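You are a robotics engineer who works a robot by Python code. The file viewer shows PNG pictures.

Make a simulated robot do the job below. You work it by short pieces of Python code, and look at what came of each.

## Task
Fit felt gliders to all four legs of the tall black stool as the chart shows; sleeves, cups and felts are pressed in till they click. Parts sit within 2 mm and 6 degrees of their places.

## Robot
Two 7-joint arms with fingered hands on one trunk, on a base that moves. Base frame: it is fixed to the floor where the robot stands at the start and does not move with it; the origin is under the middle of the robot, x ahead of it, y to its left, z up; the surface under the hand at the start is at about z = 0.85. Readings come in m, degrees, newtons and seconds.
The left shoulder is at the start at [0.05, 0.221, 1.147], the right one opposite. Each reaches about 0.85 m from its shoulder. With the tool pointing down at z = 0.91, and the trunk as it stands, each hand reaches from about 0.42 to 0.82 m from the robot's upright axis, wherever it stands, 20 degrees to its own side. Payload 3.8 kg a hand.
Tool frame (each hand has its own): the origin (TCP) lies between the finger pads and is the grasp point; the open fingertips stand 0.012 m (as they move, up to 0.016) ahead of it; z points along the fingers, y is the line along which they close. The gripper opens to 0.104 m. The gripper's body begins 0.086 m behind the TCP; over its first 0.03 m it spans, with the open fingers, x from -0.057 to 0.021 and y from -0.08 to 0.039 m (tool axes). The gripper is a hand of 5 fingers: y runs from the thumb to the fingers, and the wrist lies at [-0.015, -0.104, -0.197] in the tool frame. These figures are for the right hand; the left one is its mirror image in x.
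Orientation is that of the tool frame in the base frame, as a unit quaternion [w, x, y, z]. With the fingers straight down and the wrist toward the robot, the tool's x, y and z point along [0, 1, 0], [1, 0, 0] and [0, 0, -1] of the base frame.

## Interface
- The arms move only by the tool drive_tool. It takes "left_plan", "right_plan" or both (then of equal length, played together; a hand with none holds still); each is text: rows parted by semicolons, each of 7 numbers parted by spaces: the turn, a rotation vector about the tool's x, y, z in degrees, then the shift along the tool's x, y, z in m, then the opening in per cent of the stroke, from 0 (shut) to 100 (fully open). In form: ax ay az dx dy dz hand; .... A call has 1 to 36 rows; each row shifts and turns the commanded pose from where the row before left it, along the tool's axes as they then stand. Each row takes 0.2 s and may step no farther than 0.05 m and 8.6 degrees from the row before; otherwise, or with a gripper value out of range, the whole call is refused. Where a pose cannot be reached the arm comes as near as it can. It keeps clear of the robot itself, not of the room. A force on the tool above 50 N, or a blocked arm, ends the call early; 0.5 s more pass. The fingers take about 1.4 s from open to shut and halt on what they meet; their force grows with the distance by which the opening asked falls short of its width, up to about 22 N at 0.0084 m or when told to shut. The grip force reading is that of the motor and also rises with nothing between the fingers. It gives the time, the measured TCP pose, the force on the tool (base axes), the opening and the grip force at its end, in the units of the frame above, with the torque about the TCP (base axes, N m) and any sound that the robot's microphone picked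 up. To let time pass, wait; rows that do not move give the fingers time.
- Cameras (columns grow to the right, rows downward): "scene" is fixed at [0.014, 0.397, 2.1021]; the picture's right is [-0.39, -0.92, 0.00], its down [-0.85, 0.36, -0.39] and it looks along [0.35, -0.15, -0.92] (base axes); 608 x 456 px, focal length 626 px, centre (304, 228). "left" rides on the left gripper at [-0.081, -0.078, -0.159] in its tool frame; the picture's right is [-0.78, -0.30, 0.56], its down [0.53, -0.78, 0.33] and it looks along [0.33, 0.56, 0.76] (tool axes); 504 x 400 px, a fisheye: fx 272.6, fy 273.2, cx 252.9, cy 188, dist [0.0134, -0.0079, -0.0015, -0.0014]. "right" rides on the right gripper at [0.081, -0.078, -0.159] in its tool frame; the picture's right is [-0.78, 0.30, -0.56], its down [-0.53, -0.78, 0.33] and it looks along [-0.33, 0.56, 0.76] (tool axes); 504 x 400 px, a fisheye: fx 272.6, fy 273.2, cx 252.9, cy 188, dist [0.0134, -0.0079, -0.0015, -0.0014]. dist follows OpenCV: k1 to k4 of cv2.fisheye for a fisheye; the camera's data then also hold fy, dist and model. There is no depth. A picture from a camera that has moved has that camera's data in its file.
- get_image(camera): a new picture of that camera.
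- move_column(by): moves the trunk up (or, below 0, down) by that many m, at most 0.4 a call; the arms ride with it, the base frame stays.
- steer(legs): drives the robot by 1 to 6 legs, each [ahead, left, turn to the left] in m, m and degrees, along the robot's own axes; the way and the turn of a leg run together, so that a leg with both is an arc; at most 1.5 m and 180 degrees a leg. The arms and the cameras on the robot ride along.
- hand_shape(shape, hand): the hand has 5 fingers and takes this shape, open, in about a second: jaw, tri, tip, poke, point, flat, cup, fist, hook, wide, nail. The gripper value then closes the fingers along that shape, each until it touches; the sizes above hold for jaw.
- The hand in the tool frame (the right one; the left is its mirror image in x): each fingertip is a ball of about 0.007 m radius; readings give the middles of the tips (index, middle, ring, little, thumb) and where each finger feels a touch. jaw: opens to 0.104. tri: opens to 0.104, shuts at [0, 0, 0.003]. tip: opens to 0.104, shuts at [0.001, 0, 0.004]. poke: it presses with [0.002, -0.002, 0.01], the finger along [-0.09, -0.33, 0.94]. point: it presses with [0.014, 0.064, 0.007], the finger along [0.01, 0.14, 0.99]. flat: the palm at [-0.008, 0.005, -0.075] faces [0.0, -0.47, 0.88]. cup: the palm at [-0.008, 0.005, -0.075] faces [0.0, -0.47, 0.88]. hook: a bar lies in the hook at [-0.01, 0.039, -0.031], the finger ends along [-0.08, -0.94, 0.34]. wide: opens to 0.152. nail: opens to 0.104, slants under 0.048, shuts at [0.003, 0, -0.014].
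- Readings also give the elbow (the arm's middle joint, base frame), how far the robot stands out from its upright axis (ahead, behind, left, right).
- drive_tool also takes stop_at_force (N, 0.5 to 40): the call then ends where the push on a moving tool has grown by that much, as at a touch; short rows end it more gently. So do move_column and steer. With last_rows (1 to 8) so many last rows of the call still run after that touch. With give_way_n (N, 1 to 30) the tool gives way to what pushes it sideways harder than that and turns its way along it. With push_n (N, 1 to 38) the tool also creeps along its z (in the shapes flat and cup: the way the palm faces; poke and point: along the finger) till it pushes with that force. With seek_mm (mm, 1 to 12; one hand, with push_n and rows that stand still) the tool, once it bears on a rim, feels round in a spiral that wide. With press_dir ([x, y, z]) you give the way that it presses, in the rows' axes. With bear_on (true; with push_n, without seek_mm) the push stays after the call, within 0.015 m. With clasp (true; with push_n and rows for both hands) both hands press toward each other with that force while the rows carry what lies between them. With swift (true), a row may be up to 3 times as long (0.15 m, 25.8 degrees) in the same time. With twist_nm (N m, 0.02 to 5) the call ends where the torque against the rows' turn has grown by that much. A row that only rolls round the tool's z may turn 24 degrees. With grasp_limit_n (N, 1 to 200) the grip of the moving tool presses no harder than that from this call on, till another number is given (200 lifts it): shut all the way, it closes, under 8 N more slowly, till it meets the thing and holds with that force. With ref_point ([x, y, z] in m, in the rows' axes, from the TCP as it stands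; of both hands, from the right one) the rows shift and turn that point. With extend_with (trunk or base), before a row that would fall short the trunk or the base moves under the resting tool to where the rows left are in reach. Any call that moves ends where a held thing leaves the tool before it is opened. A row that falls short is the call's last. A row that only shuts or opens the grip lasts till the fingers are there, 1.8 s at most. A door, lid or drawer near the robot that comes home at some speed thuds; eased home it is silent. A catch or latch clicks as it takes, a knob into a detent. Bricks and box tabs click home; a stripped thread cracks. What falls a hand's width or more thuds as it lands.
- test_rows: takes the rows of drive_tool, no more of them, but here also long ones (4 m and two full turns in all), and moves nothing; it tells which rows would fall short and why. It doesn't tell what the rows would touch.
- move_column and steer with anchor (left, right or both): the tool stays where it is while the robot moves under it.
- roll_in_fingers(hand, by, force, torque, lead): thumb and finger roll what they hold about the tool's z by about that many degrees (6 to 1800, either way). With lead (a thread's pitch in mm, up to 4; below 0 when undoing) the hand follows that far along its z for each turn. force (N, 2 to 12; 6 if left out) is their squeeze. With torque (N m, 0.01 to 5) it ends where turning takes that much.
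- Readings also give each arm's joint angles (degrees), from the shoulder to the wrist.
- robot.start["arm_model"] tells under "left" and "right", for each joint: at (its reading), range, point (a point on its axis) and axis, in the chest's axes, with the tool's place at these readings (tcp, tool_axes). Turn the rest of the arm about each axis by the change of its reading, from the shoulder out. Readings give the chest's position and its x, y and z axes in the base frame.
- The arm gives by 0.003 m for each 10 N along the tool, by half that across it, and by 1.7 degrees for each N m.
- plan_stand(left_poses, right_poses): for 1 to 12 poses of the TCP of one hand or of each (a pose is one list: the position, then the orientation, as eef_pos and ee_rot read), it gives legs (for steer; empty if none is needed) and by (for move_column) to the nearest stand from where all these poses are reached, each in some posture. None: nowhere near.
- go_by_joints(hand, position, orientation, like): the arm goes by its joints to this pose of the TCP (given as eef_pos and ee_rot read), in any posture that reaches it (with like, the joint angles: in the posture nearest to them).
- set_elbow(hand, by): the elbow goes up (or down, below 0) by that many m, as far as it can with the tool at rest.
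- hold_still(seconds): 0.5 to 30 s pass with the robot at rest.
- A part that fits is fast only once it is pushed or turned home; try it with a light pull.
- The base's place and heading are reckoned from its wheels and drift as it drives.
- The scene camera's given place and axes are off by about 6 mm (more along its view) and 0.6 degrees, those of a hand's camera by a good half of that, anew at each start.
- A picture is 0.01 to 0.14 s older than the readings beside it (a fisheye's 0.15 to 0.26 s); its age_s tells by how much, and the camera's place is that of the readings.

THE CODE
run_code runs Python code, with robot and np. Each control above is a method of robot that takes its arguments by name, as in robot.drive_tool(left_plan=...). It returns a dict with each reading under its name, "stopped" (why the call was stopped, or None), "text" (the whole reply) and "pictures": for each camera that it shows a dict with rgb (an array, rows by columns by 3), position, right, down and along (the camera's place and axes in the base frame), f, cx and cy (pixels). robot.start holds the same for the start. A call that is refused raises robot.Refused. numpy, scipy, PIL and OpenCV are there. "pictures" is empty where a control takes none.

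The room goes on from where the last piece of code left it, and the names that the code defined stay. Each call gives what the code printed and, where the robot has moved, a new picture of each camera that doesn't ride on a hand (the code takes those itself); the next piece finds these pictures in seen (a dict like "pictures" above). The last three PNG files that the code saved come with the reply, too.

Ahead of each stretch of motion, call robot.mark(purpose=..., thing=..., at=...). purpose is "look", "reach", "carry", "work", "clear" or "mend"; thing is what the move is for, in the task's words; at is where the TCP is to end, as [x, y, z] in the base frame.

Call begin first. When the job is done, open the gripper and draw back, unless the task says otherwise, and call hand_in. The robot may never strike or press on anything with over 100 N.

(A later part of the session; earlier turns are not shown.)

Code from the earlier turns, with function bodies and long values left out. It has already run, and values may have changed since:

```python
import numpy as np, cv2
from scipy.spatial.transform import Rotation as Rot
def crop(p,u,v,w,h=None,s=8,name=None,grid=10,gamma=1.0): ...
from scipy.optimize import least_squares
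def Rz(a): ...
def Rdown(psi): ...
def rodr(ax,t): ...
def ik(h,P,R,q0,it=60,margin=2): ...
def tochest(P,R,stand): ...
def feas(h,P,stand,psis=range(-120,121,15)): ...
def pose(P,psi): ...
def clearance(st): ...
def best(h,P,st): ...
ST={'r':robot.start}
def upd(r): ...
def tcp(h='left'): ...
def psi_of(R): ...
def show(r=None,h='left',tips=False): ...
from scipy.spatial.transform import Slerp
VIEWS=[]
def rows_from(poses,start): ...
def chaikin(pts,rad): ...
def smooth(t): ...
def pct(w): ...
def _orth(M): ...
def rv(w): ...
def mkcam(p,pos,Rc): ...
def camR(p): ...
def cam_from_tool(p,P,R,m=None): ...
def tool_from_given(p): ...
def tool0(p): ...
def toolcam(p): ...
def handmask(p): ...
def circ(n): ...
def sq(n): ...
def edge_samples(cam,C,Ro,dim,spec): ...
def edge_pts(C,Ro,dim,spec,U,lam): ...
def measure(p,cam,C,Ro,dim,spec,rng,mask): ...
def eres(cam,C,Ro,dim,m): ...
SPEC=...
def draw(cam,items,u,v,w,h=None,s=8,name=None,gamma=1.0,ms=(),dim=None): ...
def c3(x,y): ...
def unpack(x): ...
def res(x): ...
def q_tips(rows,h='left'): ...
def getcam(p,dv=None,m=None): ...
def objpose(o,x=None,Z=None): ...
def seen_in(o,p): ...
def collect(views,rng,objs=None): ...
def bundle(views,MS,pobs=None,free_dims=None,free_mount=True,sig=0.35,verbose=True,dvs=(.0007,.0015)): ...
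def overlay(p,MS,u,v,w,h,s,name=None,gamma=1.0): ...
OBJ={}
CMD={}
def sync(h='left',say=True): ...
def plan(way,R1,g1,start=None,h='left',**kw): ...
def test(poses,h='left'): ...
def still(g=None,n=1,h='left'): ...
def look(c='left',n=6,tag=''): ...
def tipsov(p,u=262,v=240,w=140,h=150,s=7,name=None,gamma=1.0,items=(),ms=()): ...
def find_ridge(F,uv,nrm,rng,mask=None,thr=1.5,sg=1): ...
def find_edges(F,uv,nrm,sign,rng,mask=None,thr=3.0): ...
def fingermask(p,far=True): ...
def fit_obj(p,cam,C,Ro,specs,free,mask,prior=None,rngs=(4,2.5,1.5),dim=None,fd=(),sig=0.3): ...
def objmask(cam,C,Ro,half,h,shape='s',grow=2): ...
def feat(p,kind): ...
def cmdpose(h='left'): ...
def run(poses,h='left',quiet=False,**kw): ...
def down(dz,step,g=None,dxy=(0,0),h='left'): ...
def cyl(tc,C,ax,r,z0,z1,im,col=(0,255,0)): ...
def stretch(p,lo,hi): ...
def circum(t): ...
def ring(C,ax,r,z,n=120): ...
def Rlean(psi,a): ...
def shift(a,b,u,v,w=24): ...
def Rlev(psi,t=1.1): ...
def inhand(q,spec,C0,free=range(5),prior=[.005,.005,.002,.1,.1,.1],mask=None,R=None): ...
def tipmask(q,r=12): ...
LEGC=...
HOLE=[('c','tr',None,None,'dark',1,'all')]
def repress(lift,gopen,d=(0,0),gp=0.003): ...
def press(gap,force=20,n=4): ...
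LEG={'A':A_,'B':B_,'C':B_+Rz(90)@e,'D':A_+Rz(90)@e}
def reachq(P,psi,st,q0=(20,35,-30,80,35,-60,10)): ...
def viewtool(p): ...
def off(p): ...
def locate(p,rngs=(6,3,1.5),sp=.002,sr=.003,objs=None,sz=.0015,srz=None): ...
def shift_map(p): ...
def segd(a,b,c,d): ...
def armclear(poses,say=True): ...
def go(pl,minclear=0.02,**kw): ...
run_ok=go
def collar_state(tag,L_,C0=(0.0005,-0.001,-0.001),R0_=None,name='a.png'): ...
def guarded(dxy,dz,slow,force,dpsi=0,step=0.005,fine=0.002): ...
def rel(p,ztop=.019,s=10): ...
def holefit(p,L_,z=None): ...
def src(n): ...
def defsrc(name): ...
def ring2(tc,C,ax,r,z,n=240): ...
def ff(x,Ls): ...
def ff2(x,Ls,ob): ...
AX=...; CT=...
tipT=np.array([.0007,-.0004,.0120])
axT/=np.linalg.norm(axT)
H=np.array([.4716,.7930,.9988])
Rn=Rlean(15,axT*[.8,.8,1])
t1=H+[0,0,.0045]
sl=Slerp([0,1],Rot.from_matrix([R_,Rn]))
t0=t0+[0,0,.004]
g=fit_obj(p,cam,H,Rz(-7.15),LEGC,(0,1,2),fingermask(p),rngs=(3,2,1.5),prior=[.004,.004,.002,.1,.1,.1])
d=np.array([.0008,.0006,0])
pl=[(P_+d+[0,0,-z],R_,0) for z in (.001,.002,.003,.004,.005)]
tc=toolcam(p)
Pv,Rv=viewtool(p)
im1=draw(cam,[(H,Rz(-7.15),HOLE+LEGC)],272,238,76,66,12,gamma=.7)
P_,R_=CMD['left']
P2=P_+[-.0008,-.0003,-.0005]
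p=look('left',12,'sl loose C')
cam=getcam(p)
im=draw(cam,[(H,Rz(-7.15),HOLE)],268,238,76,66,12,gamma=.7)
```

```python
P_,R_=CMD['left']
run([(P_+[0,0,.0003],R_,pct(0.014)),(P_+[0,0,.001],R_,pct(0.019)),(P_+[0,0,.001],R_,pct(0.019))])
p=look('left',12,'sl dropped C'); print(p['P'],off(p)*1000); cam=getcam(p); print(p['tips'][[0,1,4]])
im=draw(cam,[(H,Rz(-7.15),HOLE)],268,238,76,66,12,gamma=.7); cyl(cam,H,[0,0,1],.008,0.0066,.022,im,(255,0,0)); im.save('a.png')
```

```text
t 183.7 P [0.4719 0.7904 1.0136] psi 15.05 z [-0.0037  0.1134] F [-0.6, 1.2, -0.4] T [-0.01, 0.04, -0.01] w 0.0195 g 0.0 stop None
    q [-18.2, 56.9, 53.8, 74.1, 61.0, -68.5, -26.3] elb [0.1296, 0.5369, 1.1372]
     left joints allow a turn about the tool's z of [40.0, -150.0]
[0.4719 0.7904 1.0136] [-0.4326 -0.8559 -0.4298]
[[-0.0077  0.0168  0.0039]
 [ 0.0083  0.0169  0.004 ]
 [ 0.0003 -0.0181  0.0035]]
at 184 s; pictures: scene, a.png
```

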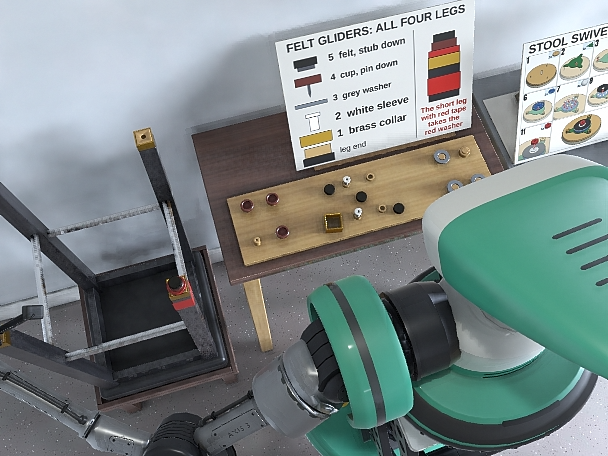

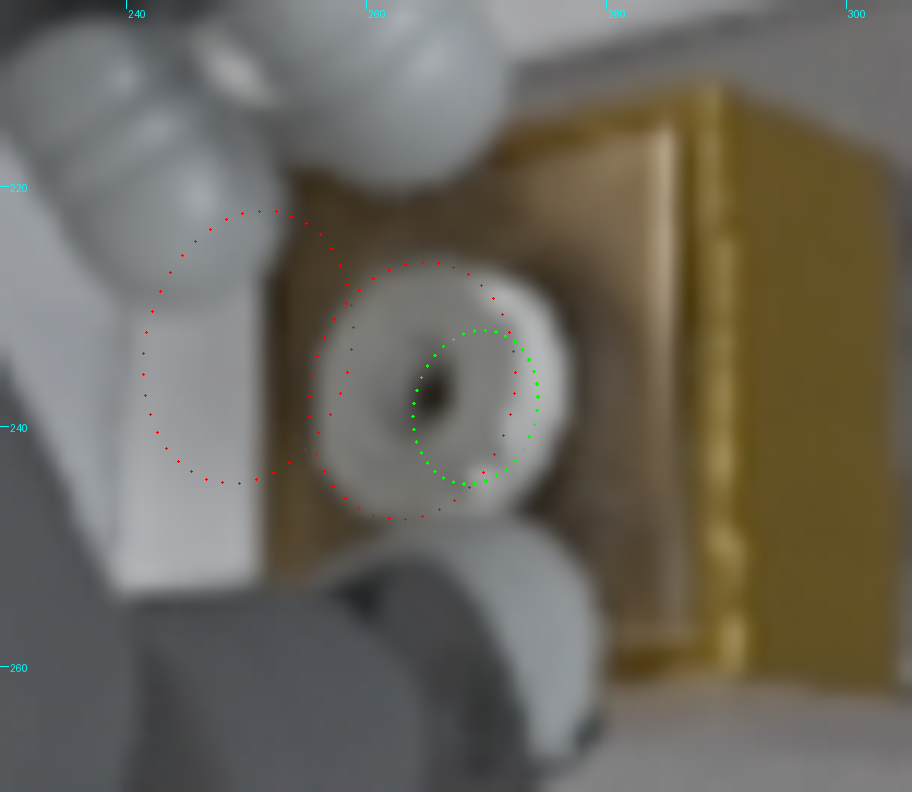

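```python
def topress(Pc,psi,gp=0.002):
    P_,R_=CMD['left']; g=ST['g_left']; Rn=Rdown(psi); sl=Slerp([0,1],Rot.from_matrix([R_,Rn]))
    mid=P_+(Pc-P_)*[.3,.3,.75]
    return run([(mid,sl(.4).as_matrix(),g),(Pc+[0,0,.001],sl(.85).as_matrix(),g*.8),(Pc+[0,0,.0005],Rn,pct(gp)),(Pc,Rn,pct(gp))],grasp_limit_n=200)
Pc=np.array([H[0],H[1],1.021])-Rdown(15)@[0,.0008,0]+[.0005,.0005,0]
topress(Pc,15)
print(ST['r']['left_fingertips'])
r=press(0.003,n=5); print([l for l in r['text'].split('\n') if 'heard' in l or 'sound' in l])
p=look('left',8,'sl pressed C'); cam=getcam(p); print(off(p)*1000,p['tips'][[0,1,4]])
im=draw(cam,[(H,Rz(-7.15),HOLE+LEGC)],272,238,76,66,12,gamma=.7); im.save('a.png')
```

```text
t 185.0 P [0.4711 0.7934 1.0205] psi 15.11 z [0.0021 0.006 ] F [0.3, 0.0, -0.2] T [0.0, -0.02, 0.02] w 0.0001 g 0.9 stop None
    q [-14.9, 60.4, 53.0, 67.0, 66.3, -72.3, -28.2] elb [0.1447, 0.5442, 1.1517]
     left joints allow a turn about the tool's z of [30.0, -140.0]
[[-0.0087, 0.005, 0.0044], [0.0096, 0.0058, 0.0048], [0.0248, -0.0065, -0.0547], [0.0355, -0.0078, -0.0621], [0.0003, -0.0082, 0.0023]]
t 186.7 P [0.4731 0.794  1.0149] psi 15.11 z [0.0157 0.0106] F [2.1, 3.8, 18.8] T [-0.02, -0.08, 0.06] w 0.0001 g 21.9 stop None
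    q [-13.8, 60.0, 51.7, 65.6, 66.7, -70.6, -29.3] elb [0.1488, 0.5431, 1.1464]
     left_mean force [0.59, 3.4, 17.38]
     left_touch [[-0.0046, 0.0025, 0.0079], None, None, None, None]
     right_mean force [-0.18, 0.09, -0.1]
     left joints allow a turn about the tool's z of [30.0, -140.0]
     heard snap
   sync d [  0.06  -0.1  -17.13] [0.   0.   0.01]
   cmd [0.4714 0.7932 1.0009]
['heard: snap']
[ 1.5692  0.9682 13.6333] [[-0.0079  0.0006  0.0031]
 [ 0.0104  0.0025  0.0021]
 [ 0.0007 -0.0018  0.0015]]
at 187 s; pictures: scene, a.png
```

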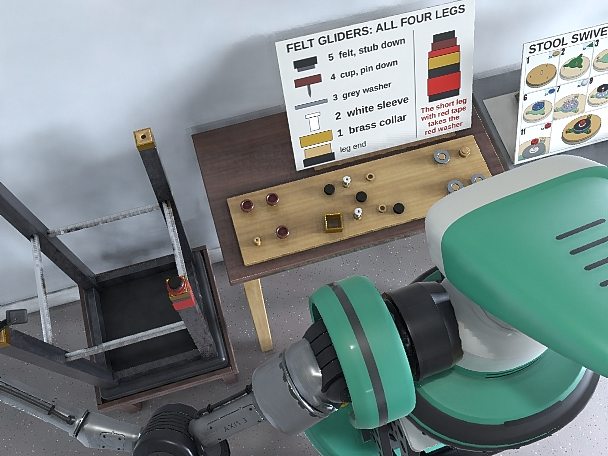

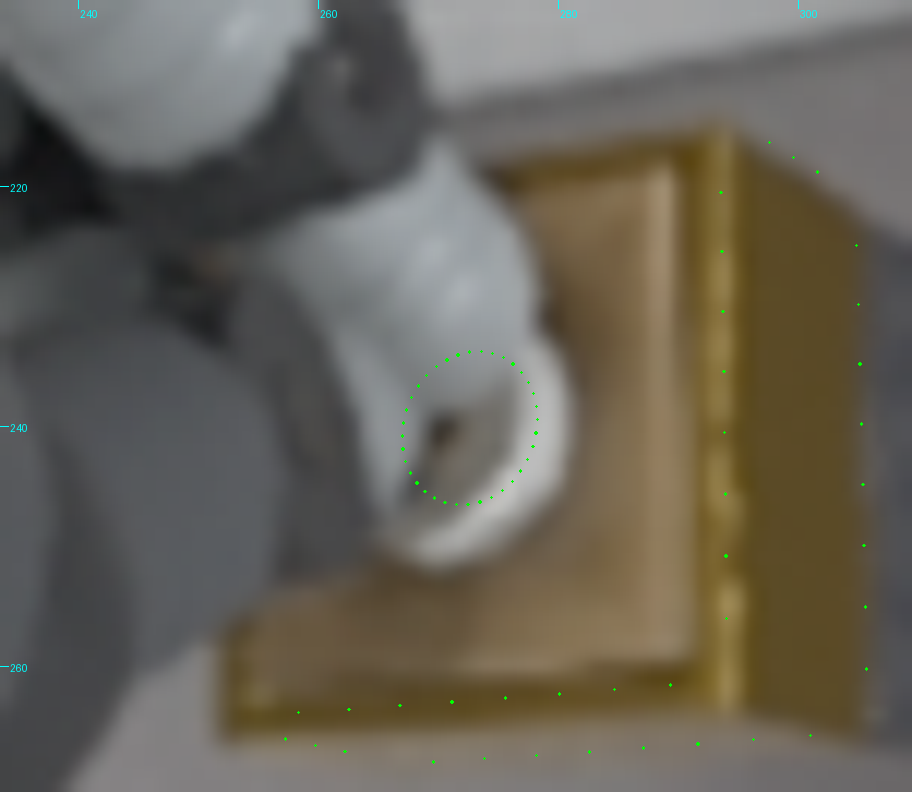

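```python
LEG['C']=np.array([.4717,.7931,.9988])
C,_=objpose(OBJ['sl1'])
robot.mark(purpose='reach',thing='white sleeve',at=[C[0],C[1],0.882])
P_,R_=CMD['left']; g=ST['g_left']
pl=[(P_+[0,0,.008],R_,g),(P_+[0,0,.02],R_,g),(P_+[0,0,.036],R_,g)]
Rn=Rdown(-20); tg=np.array([C[0],C[1],0.915])-Rn@[0,.0005,0]
pl+=plan([[P_[0]+.003,P_[1]-.01,1.08],[0.55,0.60,1.085],[0.56,0.32,1.075],[C[0],C[1]+.02,1.01],tg],Rn,pct(0.032),start=pl[-1][:2],g0=g,rad=[0.03,0.1,0.1,0.06],turn=(0.1,0.9),grip=(0.05,0.5)); pl+=[pl[-1]]*2
print(len(pl))
run_ok(pl)
p=look('left',8,'over sl1'); print(p['P'],off(p)*1000)
MS=locate(p); print(off(p)*1000)
cam=getcam(p); f=fit_obj(p,cam,C,np.eye(3),SPEC['s'],(0,1),fingermask(p),rngs=(4,2,1.5)); print(C,f['C'],f['med'],f['n'])
overlay(p,MS,300,230,330,260,4,'a.png')
```

```text
28
   arm clearance (np.float64(0.05), 'B elbow', 22) end q [ 34.  30. -56. 113.  18. -77.  46.] elbow [0.307 0.391 1.058]
t 192.4 P [0.5516 0.0557 0.916 ] psi -20.04 z [-0.0011  0.0016] F [-0.1, 0.1, 0.9] T [-0.03, -0.01, 0.0] w 0.0333 g 0.1 stop None
    q [31.7, 29.0, -54.1, 113.3, 16.6, -77.9, 43.9] elb [0.3022, 0.3894, 1.0511]
     left_mean force [0.58, -0.06, -0.27]
     right_mean force [-0.59, 0.25, 0.05]
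     left joints allow a turn about the tool's z of [210.0, -70.0]
[0.5516 0.0557 0.916 ] [-1.6408  1.7747 -0.3988]
   locate dv [ 0.58  0.75 -1.9 ] [-0.07  0.07  0.04] med px 0.21 ['c1', 'c2', 'f2', 'f3', 'k3', 'sl1', 'sl3', 'w1']
[-1.0642  2.5247 -2.2949]
[0.5527 0.0543 0.8862] [0.5524 0.0543 0.8862] 0.26757293082321987 53
at 192 s; pictures: scene, a.png
```

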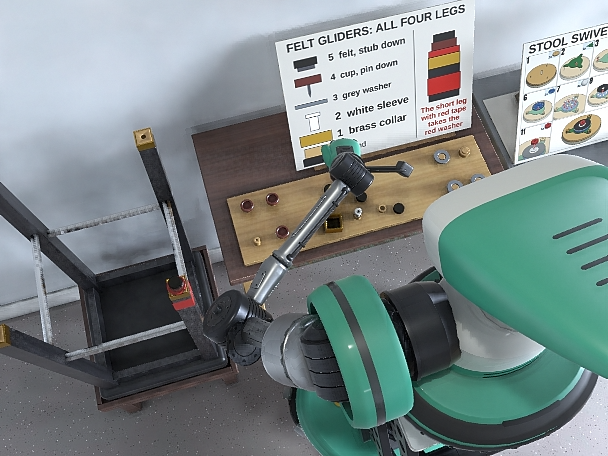

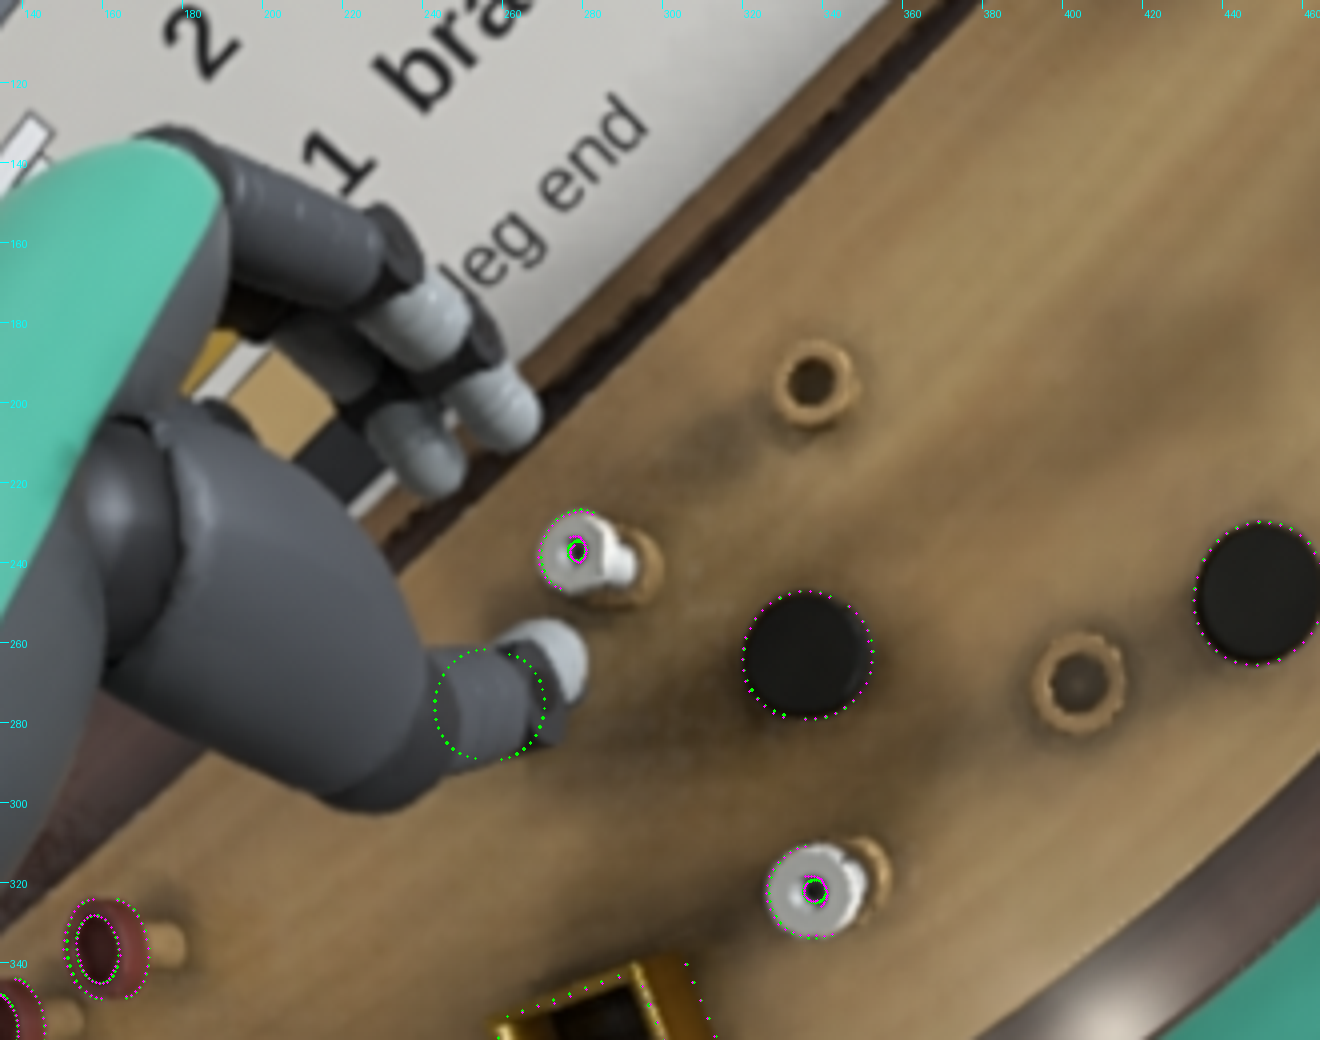

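```python
Rn=CMD['left'][1]; C=f['C'].copy()
tv=np.array([C[0],C[1],0.882])-Rn@[.0006,.0005,0]
tgt=tv-off(p)*[.7,.7,1.2]; print(tv,tgt)
pl=plan([tgt],Rn,pct(0.028),v=0.011); pl+=[pl[-1]]*2
run(pl)
p=look('left',10,'at sl1'); print(p['P'],off(p)*1000); MS=locate(p); print(off(p)*1000); Pv,Rv=viewtool(p); print(Pv)
cam=getcam(p); f=fit_obj(p,cam,C,np.eye(3),SPEC['s'],(0,1),fingermask(p),rngs=(4,2,1.5)); print(C,f['C'],f['med'],f['n'],'in tool',Rv.T@(f['C']-Pv)*1000)
print(p['tips'][[0,1,4]])
tipsov(p,262,238,80,80,10,'a.png',items=[(Rv.T@(f['C']-Pv),Rv.T,SPEC['s'])])
```

```text
[0.5517 0.0539 0.882 ] [0.5525 0.0521 0.8848]
t 193.8 P [0.5514 0.0529 0.8841] psi -20.04 z [-0.0011  0.0016] F [-0.1, 0.2, 0.6] T [0.03, -0.01, 0.0] w 0.027 g 0.0 stop None
    q [30.8, 28.7, -56.5, 109.5, 14.5, -73.4, 45.2] elb [0.2972, 0.3887, 1.0471]
     left_mean force [0.39, 0.01, 0.33]
     right_mean force [-0.13, 0.02, -0.19]
     left joints allow a turn about the tool's z of [210.0, -80.0]
[0.5514 0.0529 0.8841] [-0.9836  0.9765 -0.7282]
   locate dv [ 0.97  0.11 -1.69] [-0.1   0.11  0.06] med px 0.25 ['c2', 'f2', 'f3', 'k3', 'sl1', 'sl3', 'w1']
[-0.0173  1.0876 -2.4154]
[0.5525 0.0532 0.8823]
[0.5524 0.0543 0.8862] [0.5524 0.0545 0.8862] 0.3681745401572364 54 in tool [ 1.2022 -0.5138 -3.8487]
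[[-0.0082  0.0214  0.0039]
 [ 0.0092  0.0215  0.0035]
 [ 0.0002 -0.0218  0.0038]]
at 194 s; pictures: scene, a.png
```

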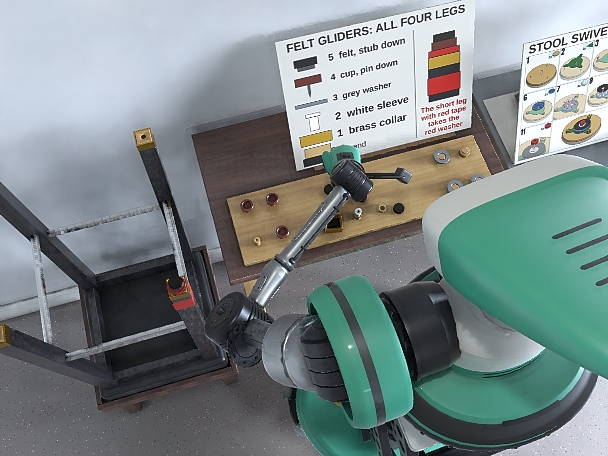

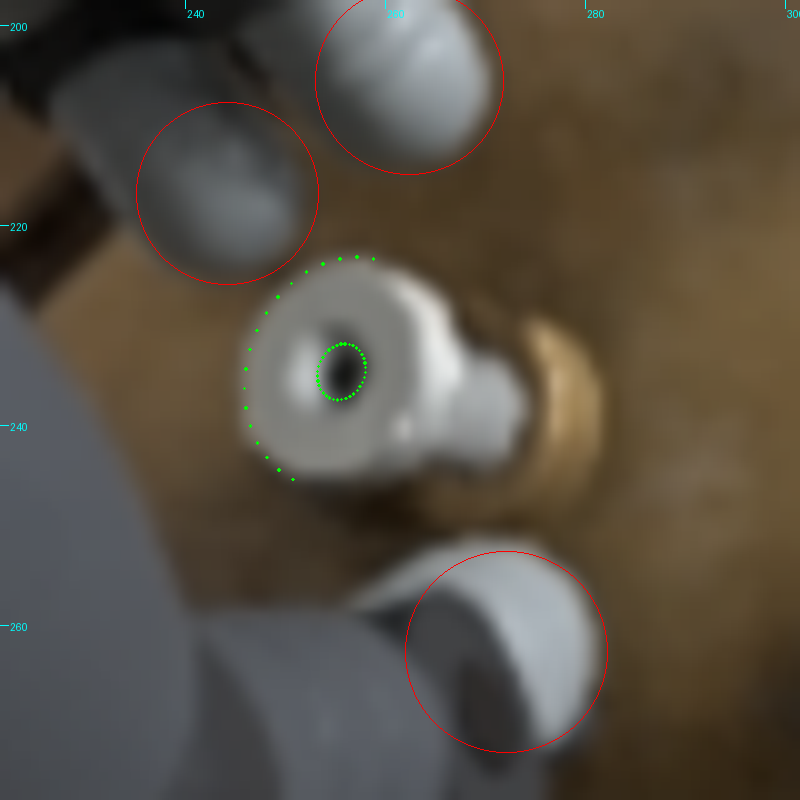

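```python
run(still(0),grasp_limit_n=12)
p=look('left',10,'grip sl1'); print(p['P'],off(p)*1000)
print(p['tips'][[0,1,4]],circum(p['tips'][[0,1,4]]),ST['r'].get('left_finger_force'))
tipsov(p,262,238,80,80,10,'a.png',gamma=.8)
```

```text
t 195.1 P [0.5514 0.0532 0.8842] psi -19.95 z [-0.0011  0.0016] F [-0.4, 0.8, 1.1] T [0.03, 0.04, -0.03] w 0.0066 g 7.9 stop None
    q [30.8, 28.7, -56.5, 109.5, 14.5, -73.5, 45.2] elb [0.2972, 0.3887, 1.0471]
     left_mean force [0.16, 0.0, 0.13]
     left_touch [[-0.0059, 0.0085, -0.0022], [0.0047, 0.0053, 0.0028], None, None, [-0.0001, -0.0021, 0.0009]]
     right_mean force [-0.15, -0.26, -0.11]
     left joints allow a turn about the tool's z of [210.0, -80.0]
[0.5514 0.0532 0.8842] [-0.9553  1.2323 -0.6746]
[[-0.009   0.0102  0.0028]
 [ 0.0091  0.007   0.0033]
 [-0.0009 -0.0067  0.0018]] (array([-0.0008,  0.0037,  0.0026]), np.float64(0.01043451988599096)) 7.9
at 195 s; pictures: scene, a.png
```

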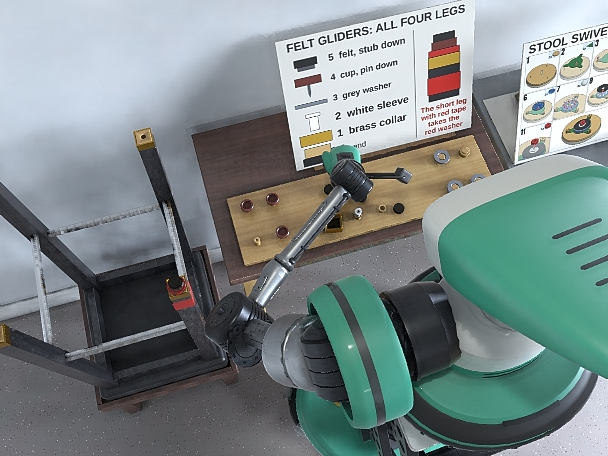

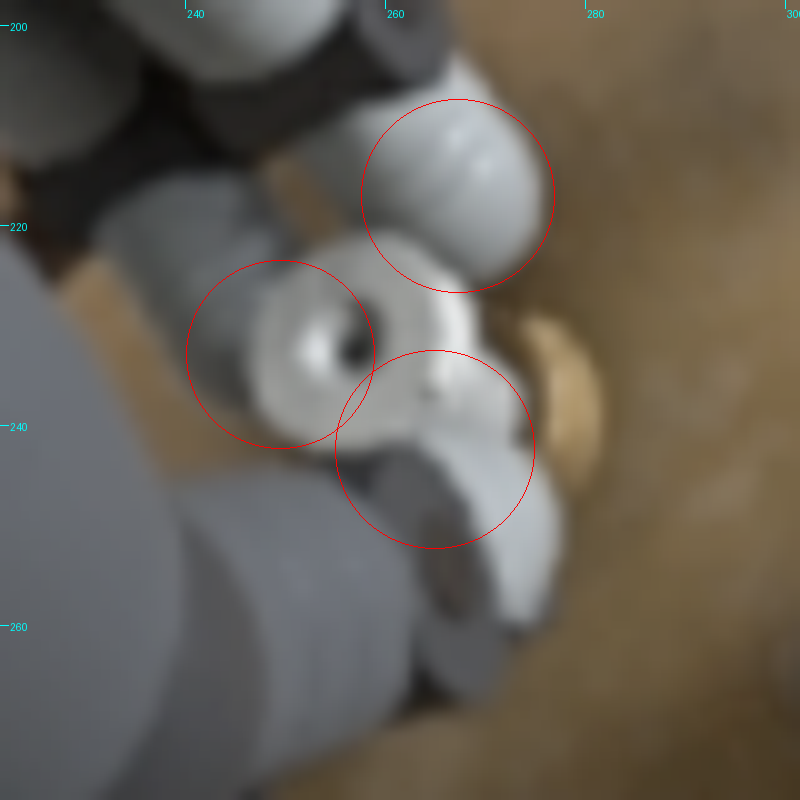

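```python
OBJ['sl1']['to']=len(VIEWS)-2
L_=LEG['A']
robot.mark(purpose='carry',thing='white sleeve',at=[L_[0],L_[1],1.013])
P_=CMD['left'][0]; Rn=Rdown(0)
pl=down(-0.012,0.006)
tg=np.array([L_[0],L_[1],1.030])-Rn@[0,.001,0]
pl+=plan([[P_[0],P_[1],0.99],[0.60,0.24,1.07],[tg[0],tg[1],1.075],tg],Rn,0,start=pl[-1][:2],rad=[0.06,0.1,0.03],turn=(0.1,0.8)); pl+=[pl[-1]]*2
print(len(pl))
run_ok(pl)
p=look('left',24,'sl over A'); print(p['P'],off(p)*1000); cam=getcam(p); tc=toolcam(p)
print(p['tips'][[0,1,4]],circum(p['tips'][[0,1,4]]),ST['r'].get('left_finger_force'))
mk=fingermask(p).copy(); mk[:,:277]=1
h=fit_obj(p,cam,L_,np.eye(3),HOLE,(0,1),mk,rngs=(4,2.5,1.5)); print(h['C'],h['med'],h['n'])
g=fit_obj(p,cam,L_,Rz(-7.15),LEGC,(0,1,2),fingermask(p),rngs=(3,2,1.5),prior=[.004,.004,.002,.1,.1,.1]); print(g['C'],g['med'],g['n'])
im=draw(cam,[(h['C'],Rz(-7.15),HOLE+LEGC)],272,238,80,66,14,'a.png',gamma=.8)
crop(p,258,234,46,34,s=22,grid=5,gamma=.8,name='b.png')
```

```text
20
   arm clearance (np.float64(0.049), 'B elbow', 5) end q [ 49.  46. -26.  74.  47. -70.   9.] elbow [0.332 0.467 1.149]
t 199.5 P [0.7554 0.4231 1.0296] psi 0.00 z [0.0057 0.    ] F [-0.3, 0.0, -0.9] T [0.04, 0.0, 0.0] w 0.0032 g 7.8 stop None
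    q [48.0, 45.6, -24.5, 74.4, 46.0, -70.8, 9.3] elb [0.3331, 0.4661, 1.1423]
     left_mean force [-0.02, -0.13, -0.25]
     left_touch [[-0.0048, 0.0072, 0.0], [0.0056, 0.0074, 0.001], None, None, [0.0005, -0.0012, 0.0005]]
     right_mean force [0.09, 0.04, -0.1]
     left joints allow a turn about the tool's z of [60.0, -100.0]
[0.7554 0.4231 1.0296] [-0.9722 -0.7336 -1.1806]
[[-0.0091  0.0093  0.0023]
 [ 0.0082  0.0062  0.0034]
 [-0.0003 -0.0058  0.0023]] (array([-0.0012,  0.0038,  0.0027]), np.float64(0.009653927472721459)) 7.8
[0.7568 0.4242 0.999 ] 0.1122251476638313 21
[0.7572 0.4243 0.9985] 0.15926099679319783 36
at 200 s; pictures: scene, a.png, b.png
```

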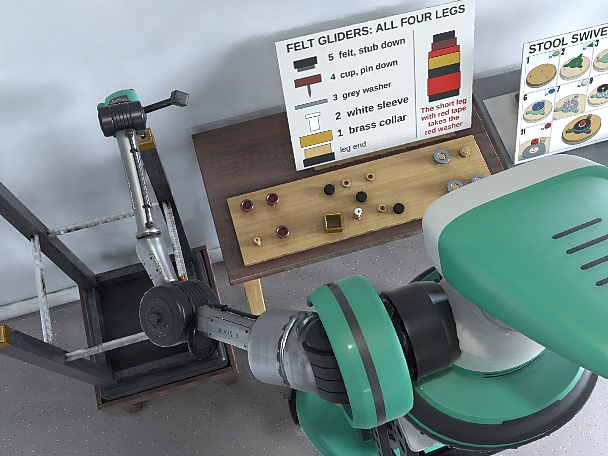

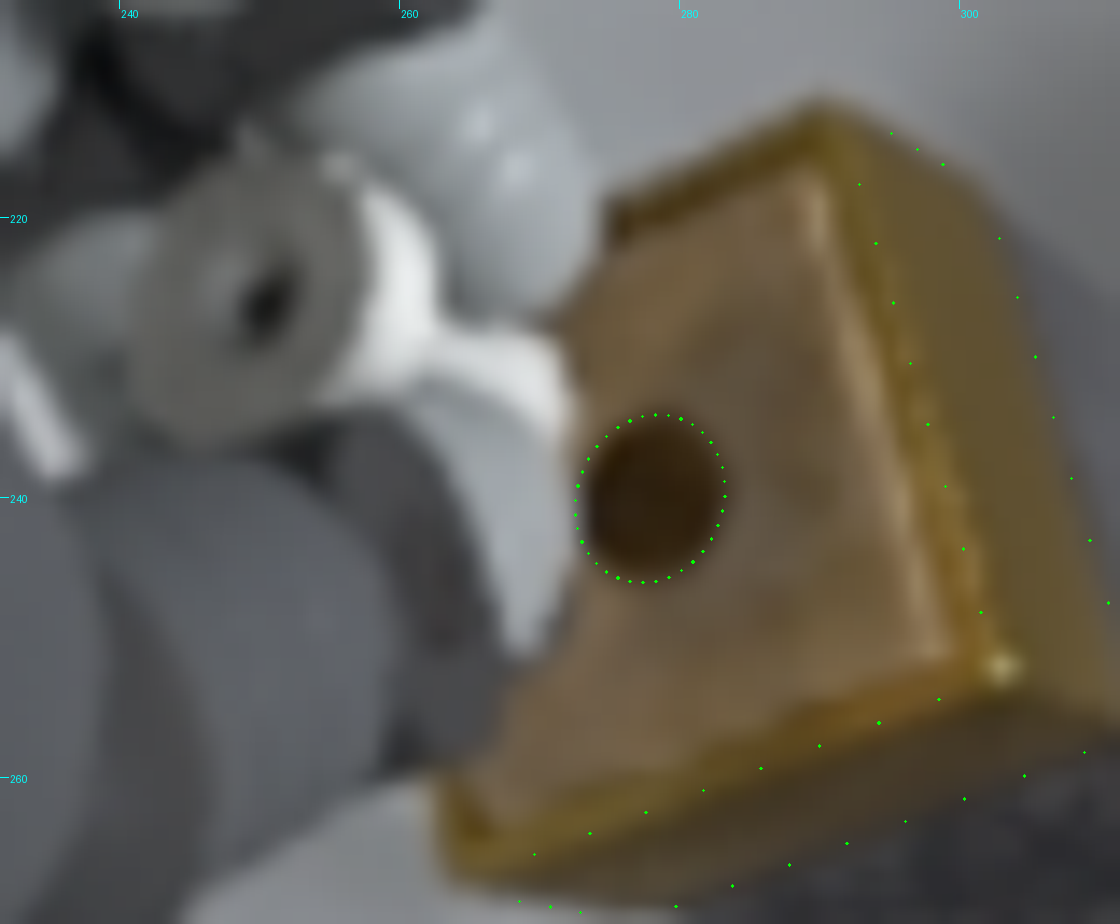

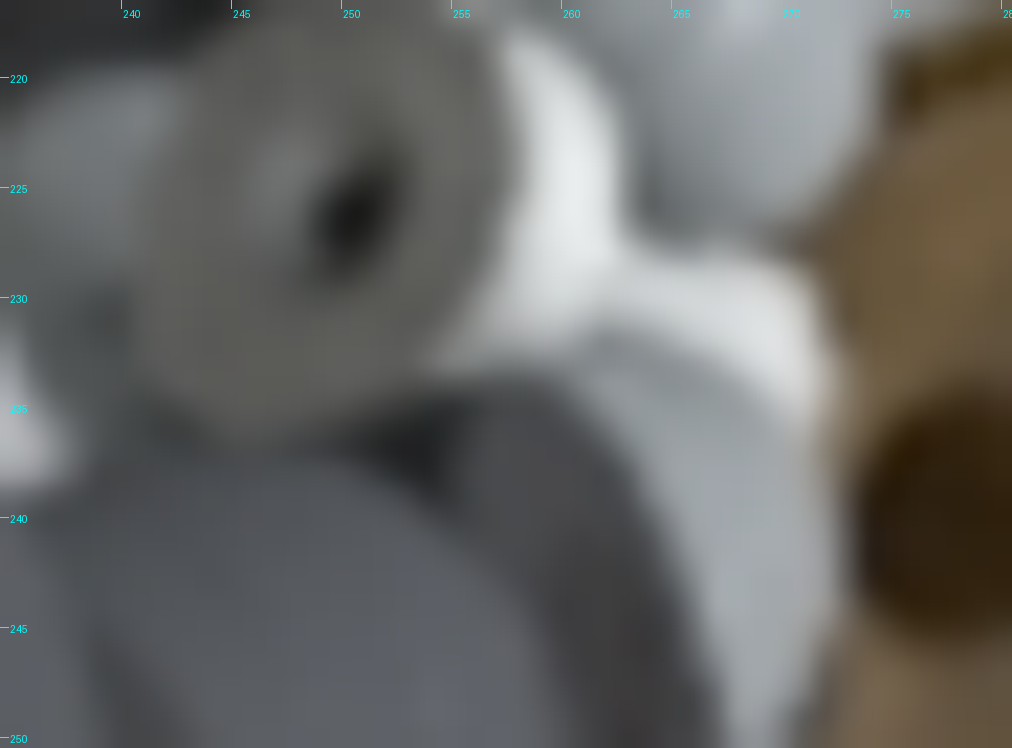

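```python
G,rg=circum(p['tips'][[0,1,4]]); Pv,Rv=viewtool(p)
def ff3(x,Ls,ob):
    C=x[:3]/1000; ax=np.array([x[3],x[4],1.]); ax/=np.linalg.norm(ax); e=ring2(tc,C,ax,.0043,Ls); t=ring2(tc,C,ax,.0079,0)
    ex=[]
    if 'tymin' in ob: ex.append((e[:,1].min()-ob['tymin'])/.6)
    if 'ymax' in ob: ex.append((t[:,1].max()-ob['ymax'])/.6)
    return np.r_[ff2(x,Ls,ob),ex]
ob=dict(xmin=240.7,xmax=258.2,ymin=215,bmax=262.8,tip=(272.5,233.5),hole=(250.5,226.3),tymin=227.9,ymax=236.9)
for Ls in (.022,.023,.024):
    so=least_squares(ff3,[3,3,-10,0,0],args=(Ls,ob)); x=so.x; ax=np.array([x[3],x[4],1.]); ax/=np.linalg.norm(ax); tp=x[:3]/1000+ax*Ls
    print(Ls,x[:3].round(2),np.degrees(np.arctan(x[3:])).round(1),'tip',(tp*1000).round(2),'cost',so.cost.round(2),so.fun.round(1))
    if Ls==.023: CT,AX,tipT=x[:3]/1000,ax,tp
b=crop(p,258,229,46,34,s=22,grid=5,gamma=.8); cyl(tc,CT,AX,.008,0,.0046,b); cyl(tc,CT,AX,.0044,.012,.023,b,(255,0,0)); b.save('a.png')
```

```text
0.022 [  0.26   4.49 -10.66] [-3.9 -4.5] tip [-1.22  2.77 11.22] cost 1.22 [-0.4 -0.  -0.6 -0.4  0.2 -0.5  0.7  0.3  0.7 -0.5 -0.1  0.1]
0.023 [  0.08   4.26 -11.12] [-2.7 -3. ] tip [-1.    3.04 11.82] cost 1.52 [-0.8  0.3 -0.7 -0.4  0.4 -0.5  0.5  0.3  0.8 -0.4 -0.1  0.2]
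0.024 [ -0.1    4.02 -11.56] [-1.6 -1.7] tip [-0.76  3.3  12.42] cost 2.21 [-1.2  0.6 -0.8 -0.4  0.6 -0.4  0.3  0.3  0.9 -0.3 -0.   0.3]
at 200 s; pictures: a.png
```

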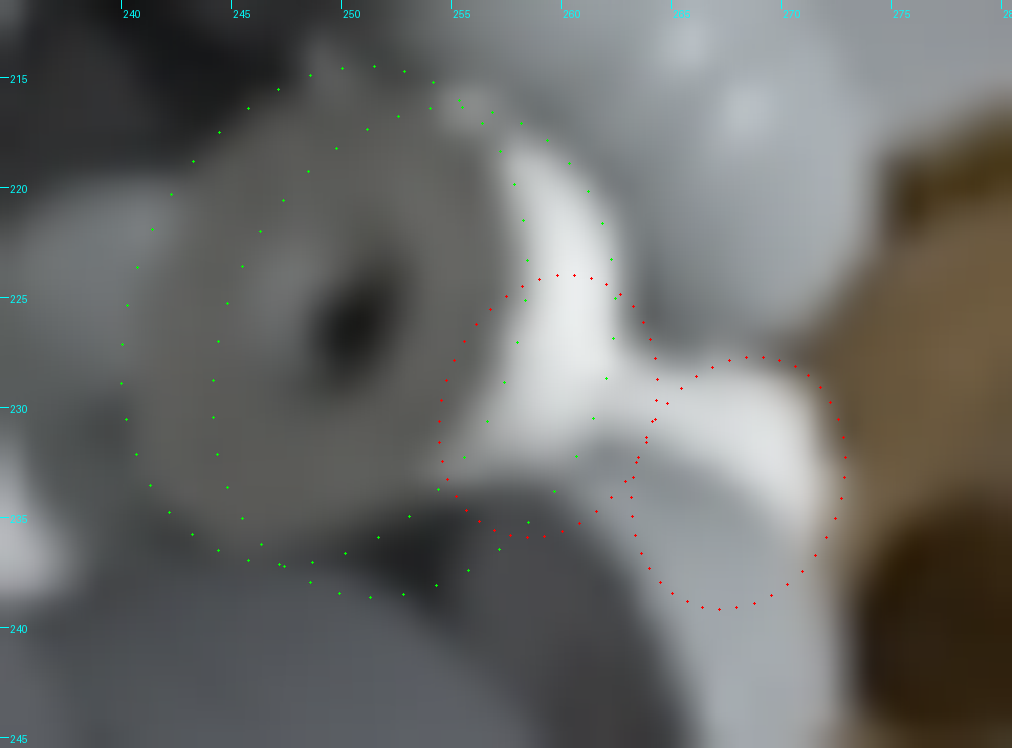

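```python
H=np.array([.7570,.4243,.9988]); LEG['A']=H.copy(); axT=AX.copy()
Rn=Rlean(0,axT*[.6,.6,1]); o_=off(p)
tgt=H+[0,0,.004]-Rn@tipT-o_*[.8,.8,.8]
pl=plan([tgt],Rn,0,v=0.006); pl+=[pl[-1]]*2
run(pl,stop_at_force=4)
p=look('left',20,'sl near A'); print(p['P'],off(p)*1000); cam=getcam(p); tc=toolcam(p); Pv,Rv=viewtool(p)
print(p['tips'][[0,1,4]],circum(p['tips'][[0,1,4]]),ST['r'].get('left_finger_force'))
g=fit_obj(p,cam,H,Rz(-7.15),LEGC,(0,1,2),fingermask(p),rngs=(3,2,1.5),prior=[.004,.004,.001,.1,.1,.1]); print(g['C'],g['med'],g['n'])
print('tip',Pv+Rv@tipT)
im=draw(cam,[(g['C'],Rz(-7.15),HOLE+LEGC)],272,236,76,66,14,gamma=.7); cyl(tc,CT,AX,.008,0,.0046,im,(0,0,255)); cyl(tc,tipT,axT,.0044,0,0,im,(255,0,0)); im.save('a.png')
```

```text
t 200.9 P [0.7541 0.426  1.0158] psi -0.19 z [0.034  0.0282] F [0.0, 0.3, 0.9] T [0.02, -0.02, -0.02] w 0.0017 g 8.3 stop None
    q [45.2, 46.3, -24.6, 76.1, 44.2, -67.7, 10.2] elb [0.3226, 0.4715, 1.1406]
     left_mean force [-0.13, -0.08, 1.34]
     left_touch [[-0.0047, 0.0065, 0.0003], [0.0051, 0.0061, 0.0009], None, None, [0.0004, -0.0022, 0.0]]
     right_mean force [-0.1, -0.11, 0.15]
     left joints allow a turn about the tool's z of [60.0, -100.0]
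[0.7541 0.426  1.0158] [-0.4769  0.2539 -0.1051]
[[-0.0092  0.0087  0.0033]
 [ 0.0082  0.0062  0.0034]
 [-0.0001 -0.0071  0.002 ]] (array([-0.0012,  0.0028,  0.0029]), np.float64(0.009963210165753987)) 8.3
[0.7574 0.4245 0.9989] 0.1555114921931891 33
tip [0.7573 0.4251 1.0036]
at 201 s; pictures: scene, a.png
```

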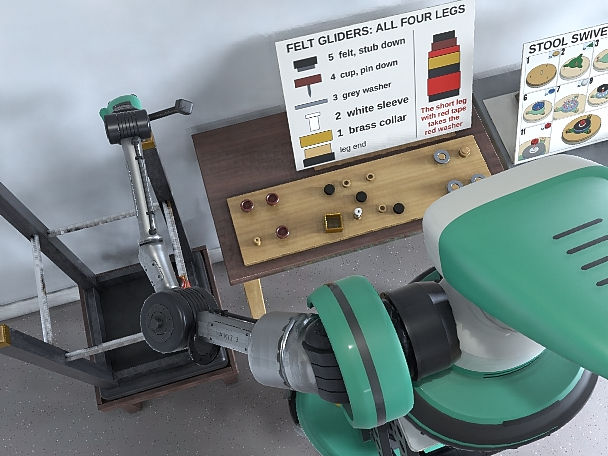

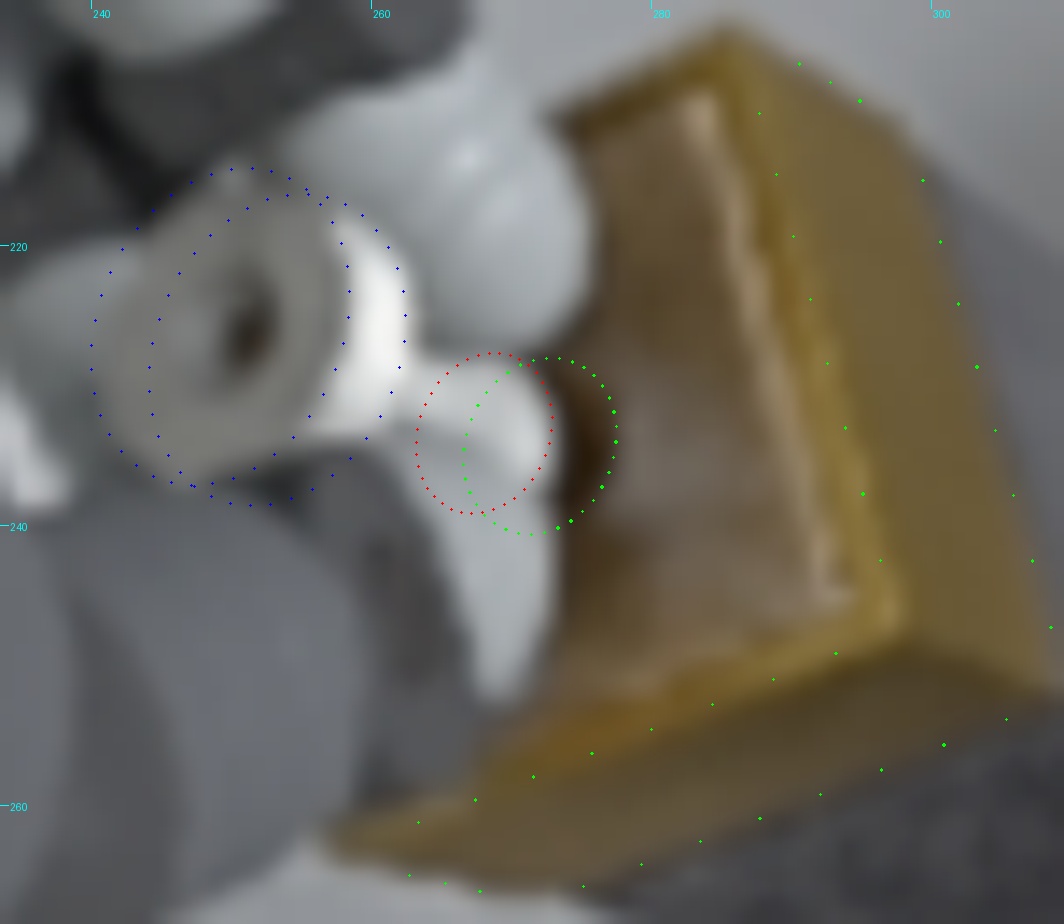

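```python
robot.mark(purpose='work',thing='white sleeve',at=[0.7545,0.4254,1.011])
P_,R_=CMD['left']; d=np.array([.0004,-.0007,0])
pl=[(P_+d+[0,0,-z],R_,0) for z in (.001,.0022,.0034,.0046,.0058,.007)]
run(pl,stop_at_force=3)
p=look('left',12,'sl in A'); print(p['P'],off(p)*1000); cam=getcam(p); tc=toolcam(p); Pv,Rv=viewtool(p); print(p['tips'][[0,1,4]]); print('tip',Pv+Rv@tipT)
g=fit_obj(p,cam,H,Rz(-7.15),LEGC,(0,1,2),fingermask(p),rngs=(3,2,1.5),prior=[.004,.004,.001,.1,.1,.1]); print(g['C'],g['med'],g['n'])
im=draw(cam,[(g['C'],Rz(-7.15),HOLE+LEGC)],272,236,76,66,12,gamma=.7); cyl(tc,CT,AX,.008,0,.0046,im,(0,0,255)); cyl(tc,tipT,axT,.0044,0,0,im,(255,0,0)); im.save('a.png')
```

```text
t 202.2 P [0.7545 0.4251 1.0152] psi -0.19 z [0.0326 0.0296] F [-0.3, 0.7, 0.8] T [-0.02, 0.0, -0.02] w 0.001 g 12.0 stop stopped in row 4 (left hand): the force on the tool changed by as much as was asked; the commanded pose now lies on the row's line, as far along as the tool got
    q [45.1, 46.2, -24.6, 76.1, 44.1, -67.7, 10.2] elb [0.3226, 0.4715, 1.1406]
     left_touch [[-0.0056, 0.0074, -0.0003], [0.0049, 0.0055, 0.0005], None, None, [0.0001, -0.001, 0.0003]]
     left joints allow a turn about the tool's z of [60.0, -100.0]
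     stopped in row 4 (left hand) the force on the tool changed by as much as was asked; the commanded pose now lies on the row's line, as far along as the tool got
   sync d [0.4  0.11 6.82] [ 0.01 -0.01  0.  ]
   cmd [0.7552 0.425  1.0153]
[0.7545 0.4251 1.0152] [-1.1098  0.0167 -1.5325]
[[-0.0097  0.0079  0.0028]
 [ 0.009   0.0038  0.0024]
 [ 0.0003 -0.0062  0.0029]]
tip [0.7575 0.4243 1.002 ]
[0.7571 0.424  0.9989] 0.15590295326962517 32
at 202 s; pictures: scene, a.png
```

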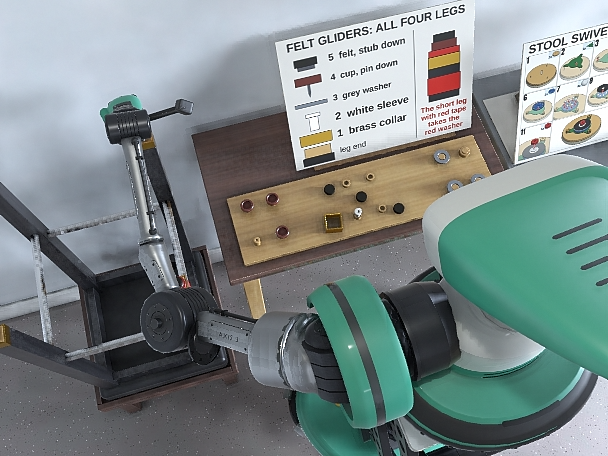

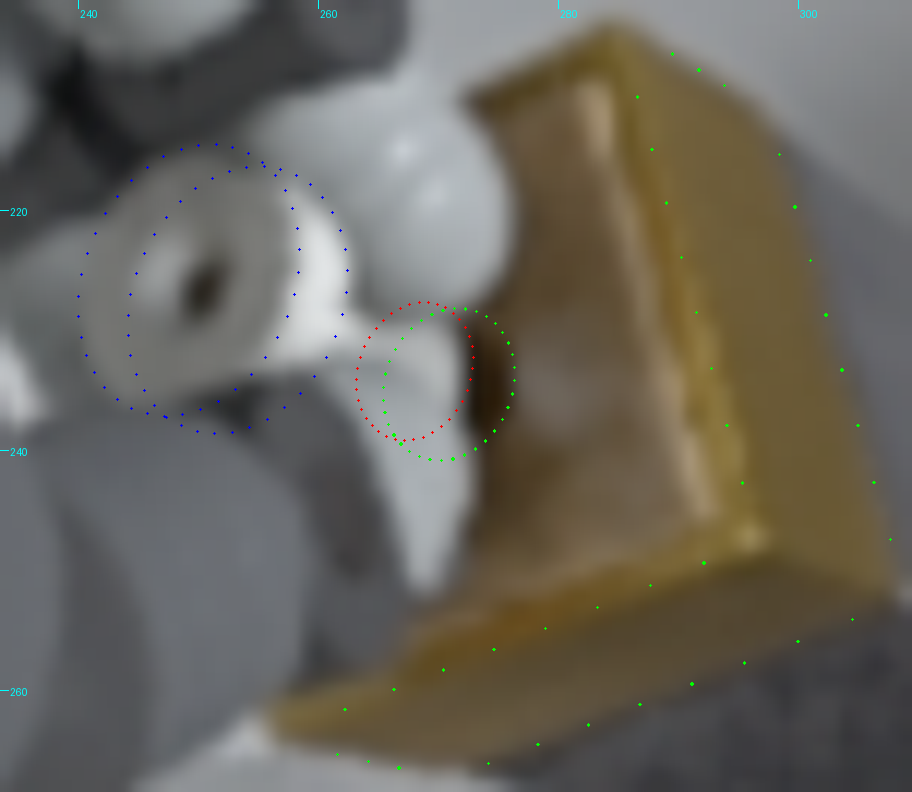

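```python
P_,R_=CMD['left']; d=np.array([-.0015,-.0021,0])
pl=[(P_+[0,0,.002],R_,0),(P_+d+[0,0,.002],R_,0)]+[(P_+d+[0,0,-z],R_,0) for z in (-.0005,.001,.0022,.0034,.0046)]
run(pl,stop_at_force=3)
p=look('left',12,'sl in A2'); print(p['P'],off(p)*1000); cam=getcam(p); tc=toolcam(p); Pv,Rv=viewtool(p); print(p['tips'][[0,1,4]]); print('tip',Pv+Rv@tipT)
g=fit_obj(p,cam,H,Rz(-7.15),LEGC,(0,1,2),fingermask(p),rngs=(3,2,1.5),prior=[.004,.004,.001,.1,.1,.1]); print(g['C'],g['med'],g['n'])
im=draw(cam,[(g['C'],Rz(-7.15),HOLE+LEGC)],272,236,76,66,12,gamma=.7); cyl(tc,CT,AX,.008,0,.0046,im,(0,0,255)); cyl(tc,tipT,axT,.0044,0,0,im,(255,0,0)); im.save('a.png')
```

```text
t 204.3 P [0.7518 0.4236 1.012 ] psi -0.19 z [0.034  0.0282] F [-0.1, 0.5, 0.9] T [-0.01, -0.01, 0.02] w 0.0026 g 10.2 stop stopped in row 7 (left hand): the force on the tool changed by as much as was asked; the commanded pose now lies on the row's line, as far along as the tool got
    q [44.7, 46.1, -24.6, 76.4, 43.9, -67.5, 10.6] elb [0.3233, 0.4676, 1.1358]
     left_touch [[-0.0054, 0.0065, 0.0008], [0.0047, 0.0062, 0.001], None, None, [-0.0008, -0.0025, 0.0015]]
     left joints allow a turn about the tool's z of [60.0, -100.0]
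     stopped in row 7 (left hand) the force on the tool changed by as much as was asked; the commanded pose now lies on the row's line, as far along as the tool got
   sync d [0.  0.3 1.2] [ 0.02 -0.02  0.04]
   cmd [0.7537 0.4232 1.0119]
[0.7518 0.4236 1.012 ] [-1.3079  0.2332 -0.7483]
[[-0.0084  0.0077  0.0029]
 [ 0.009   0.0038  0.0024]
 [ 0.0003 -0.0062  0.0029]]
tip [0.7558 0.4227 0.9994]
[0.7566 0.4247 0.9988] 0.18827692204755717 31
at 204 s; pictures: scene, a.png
```

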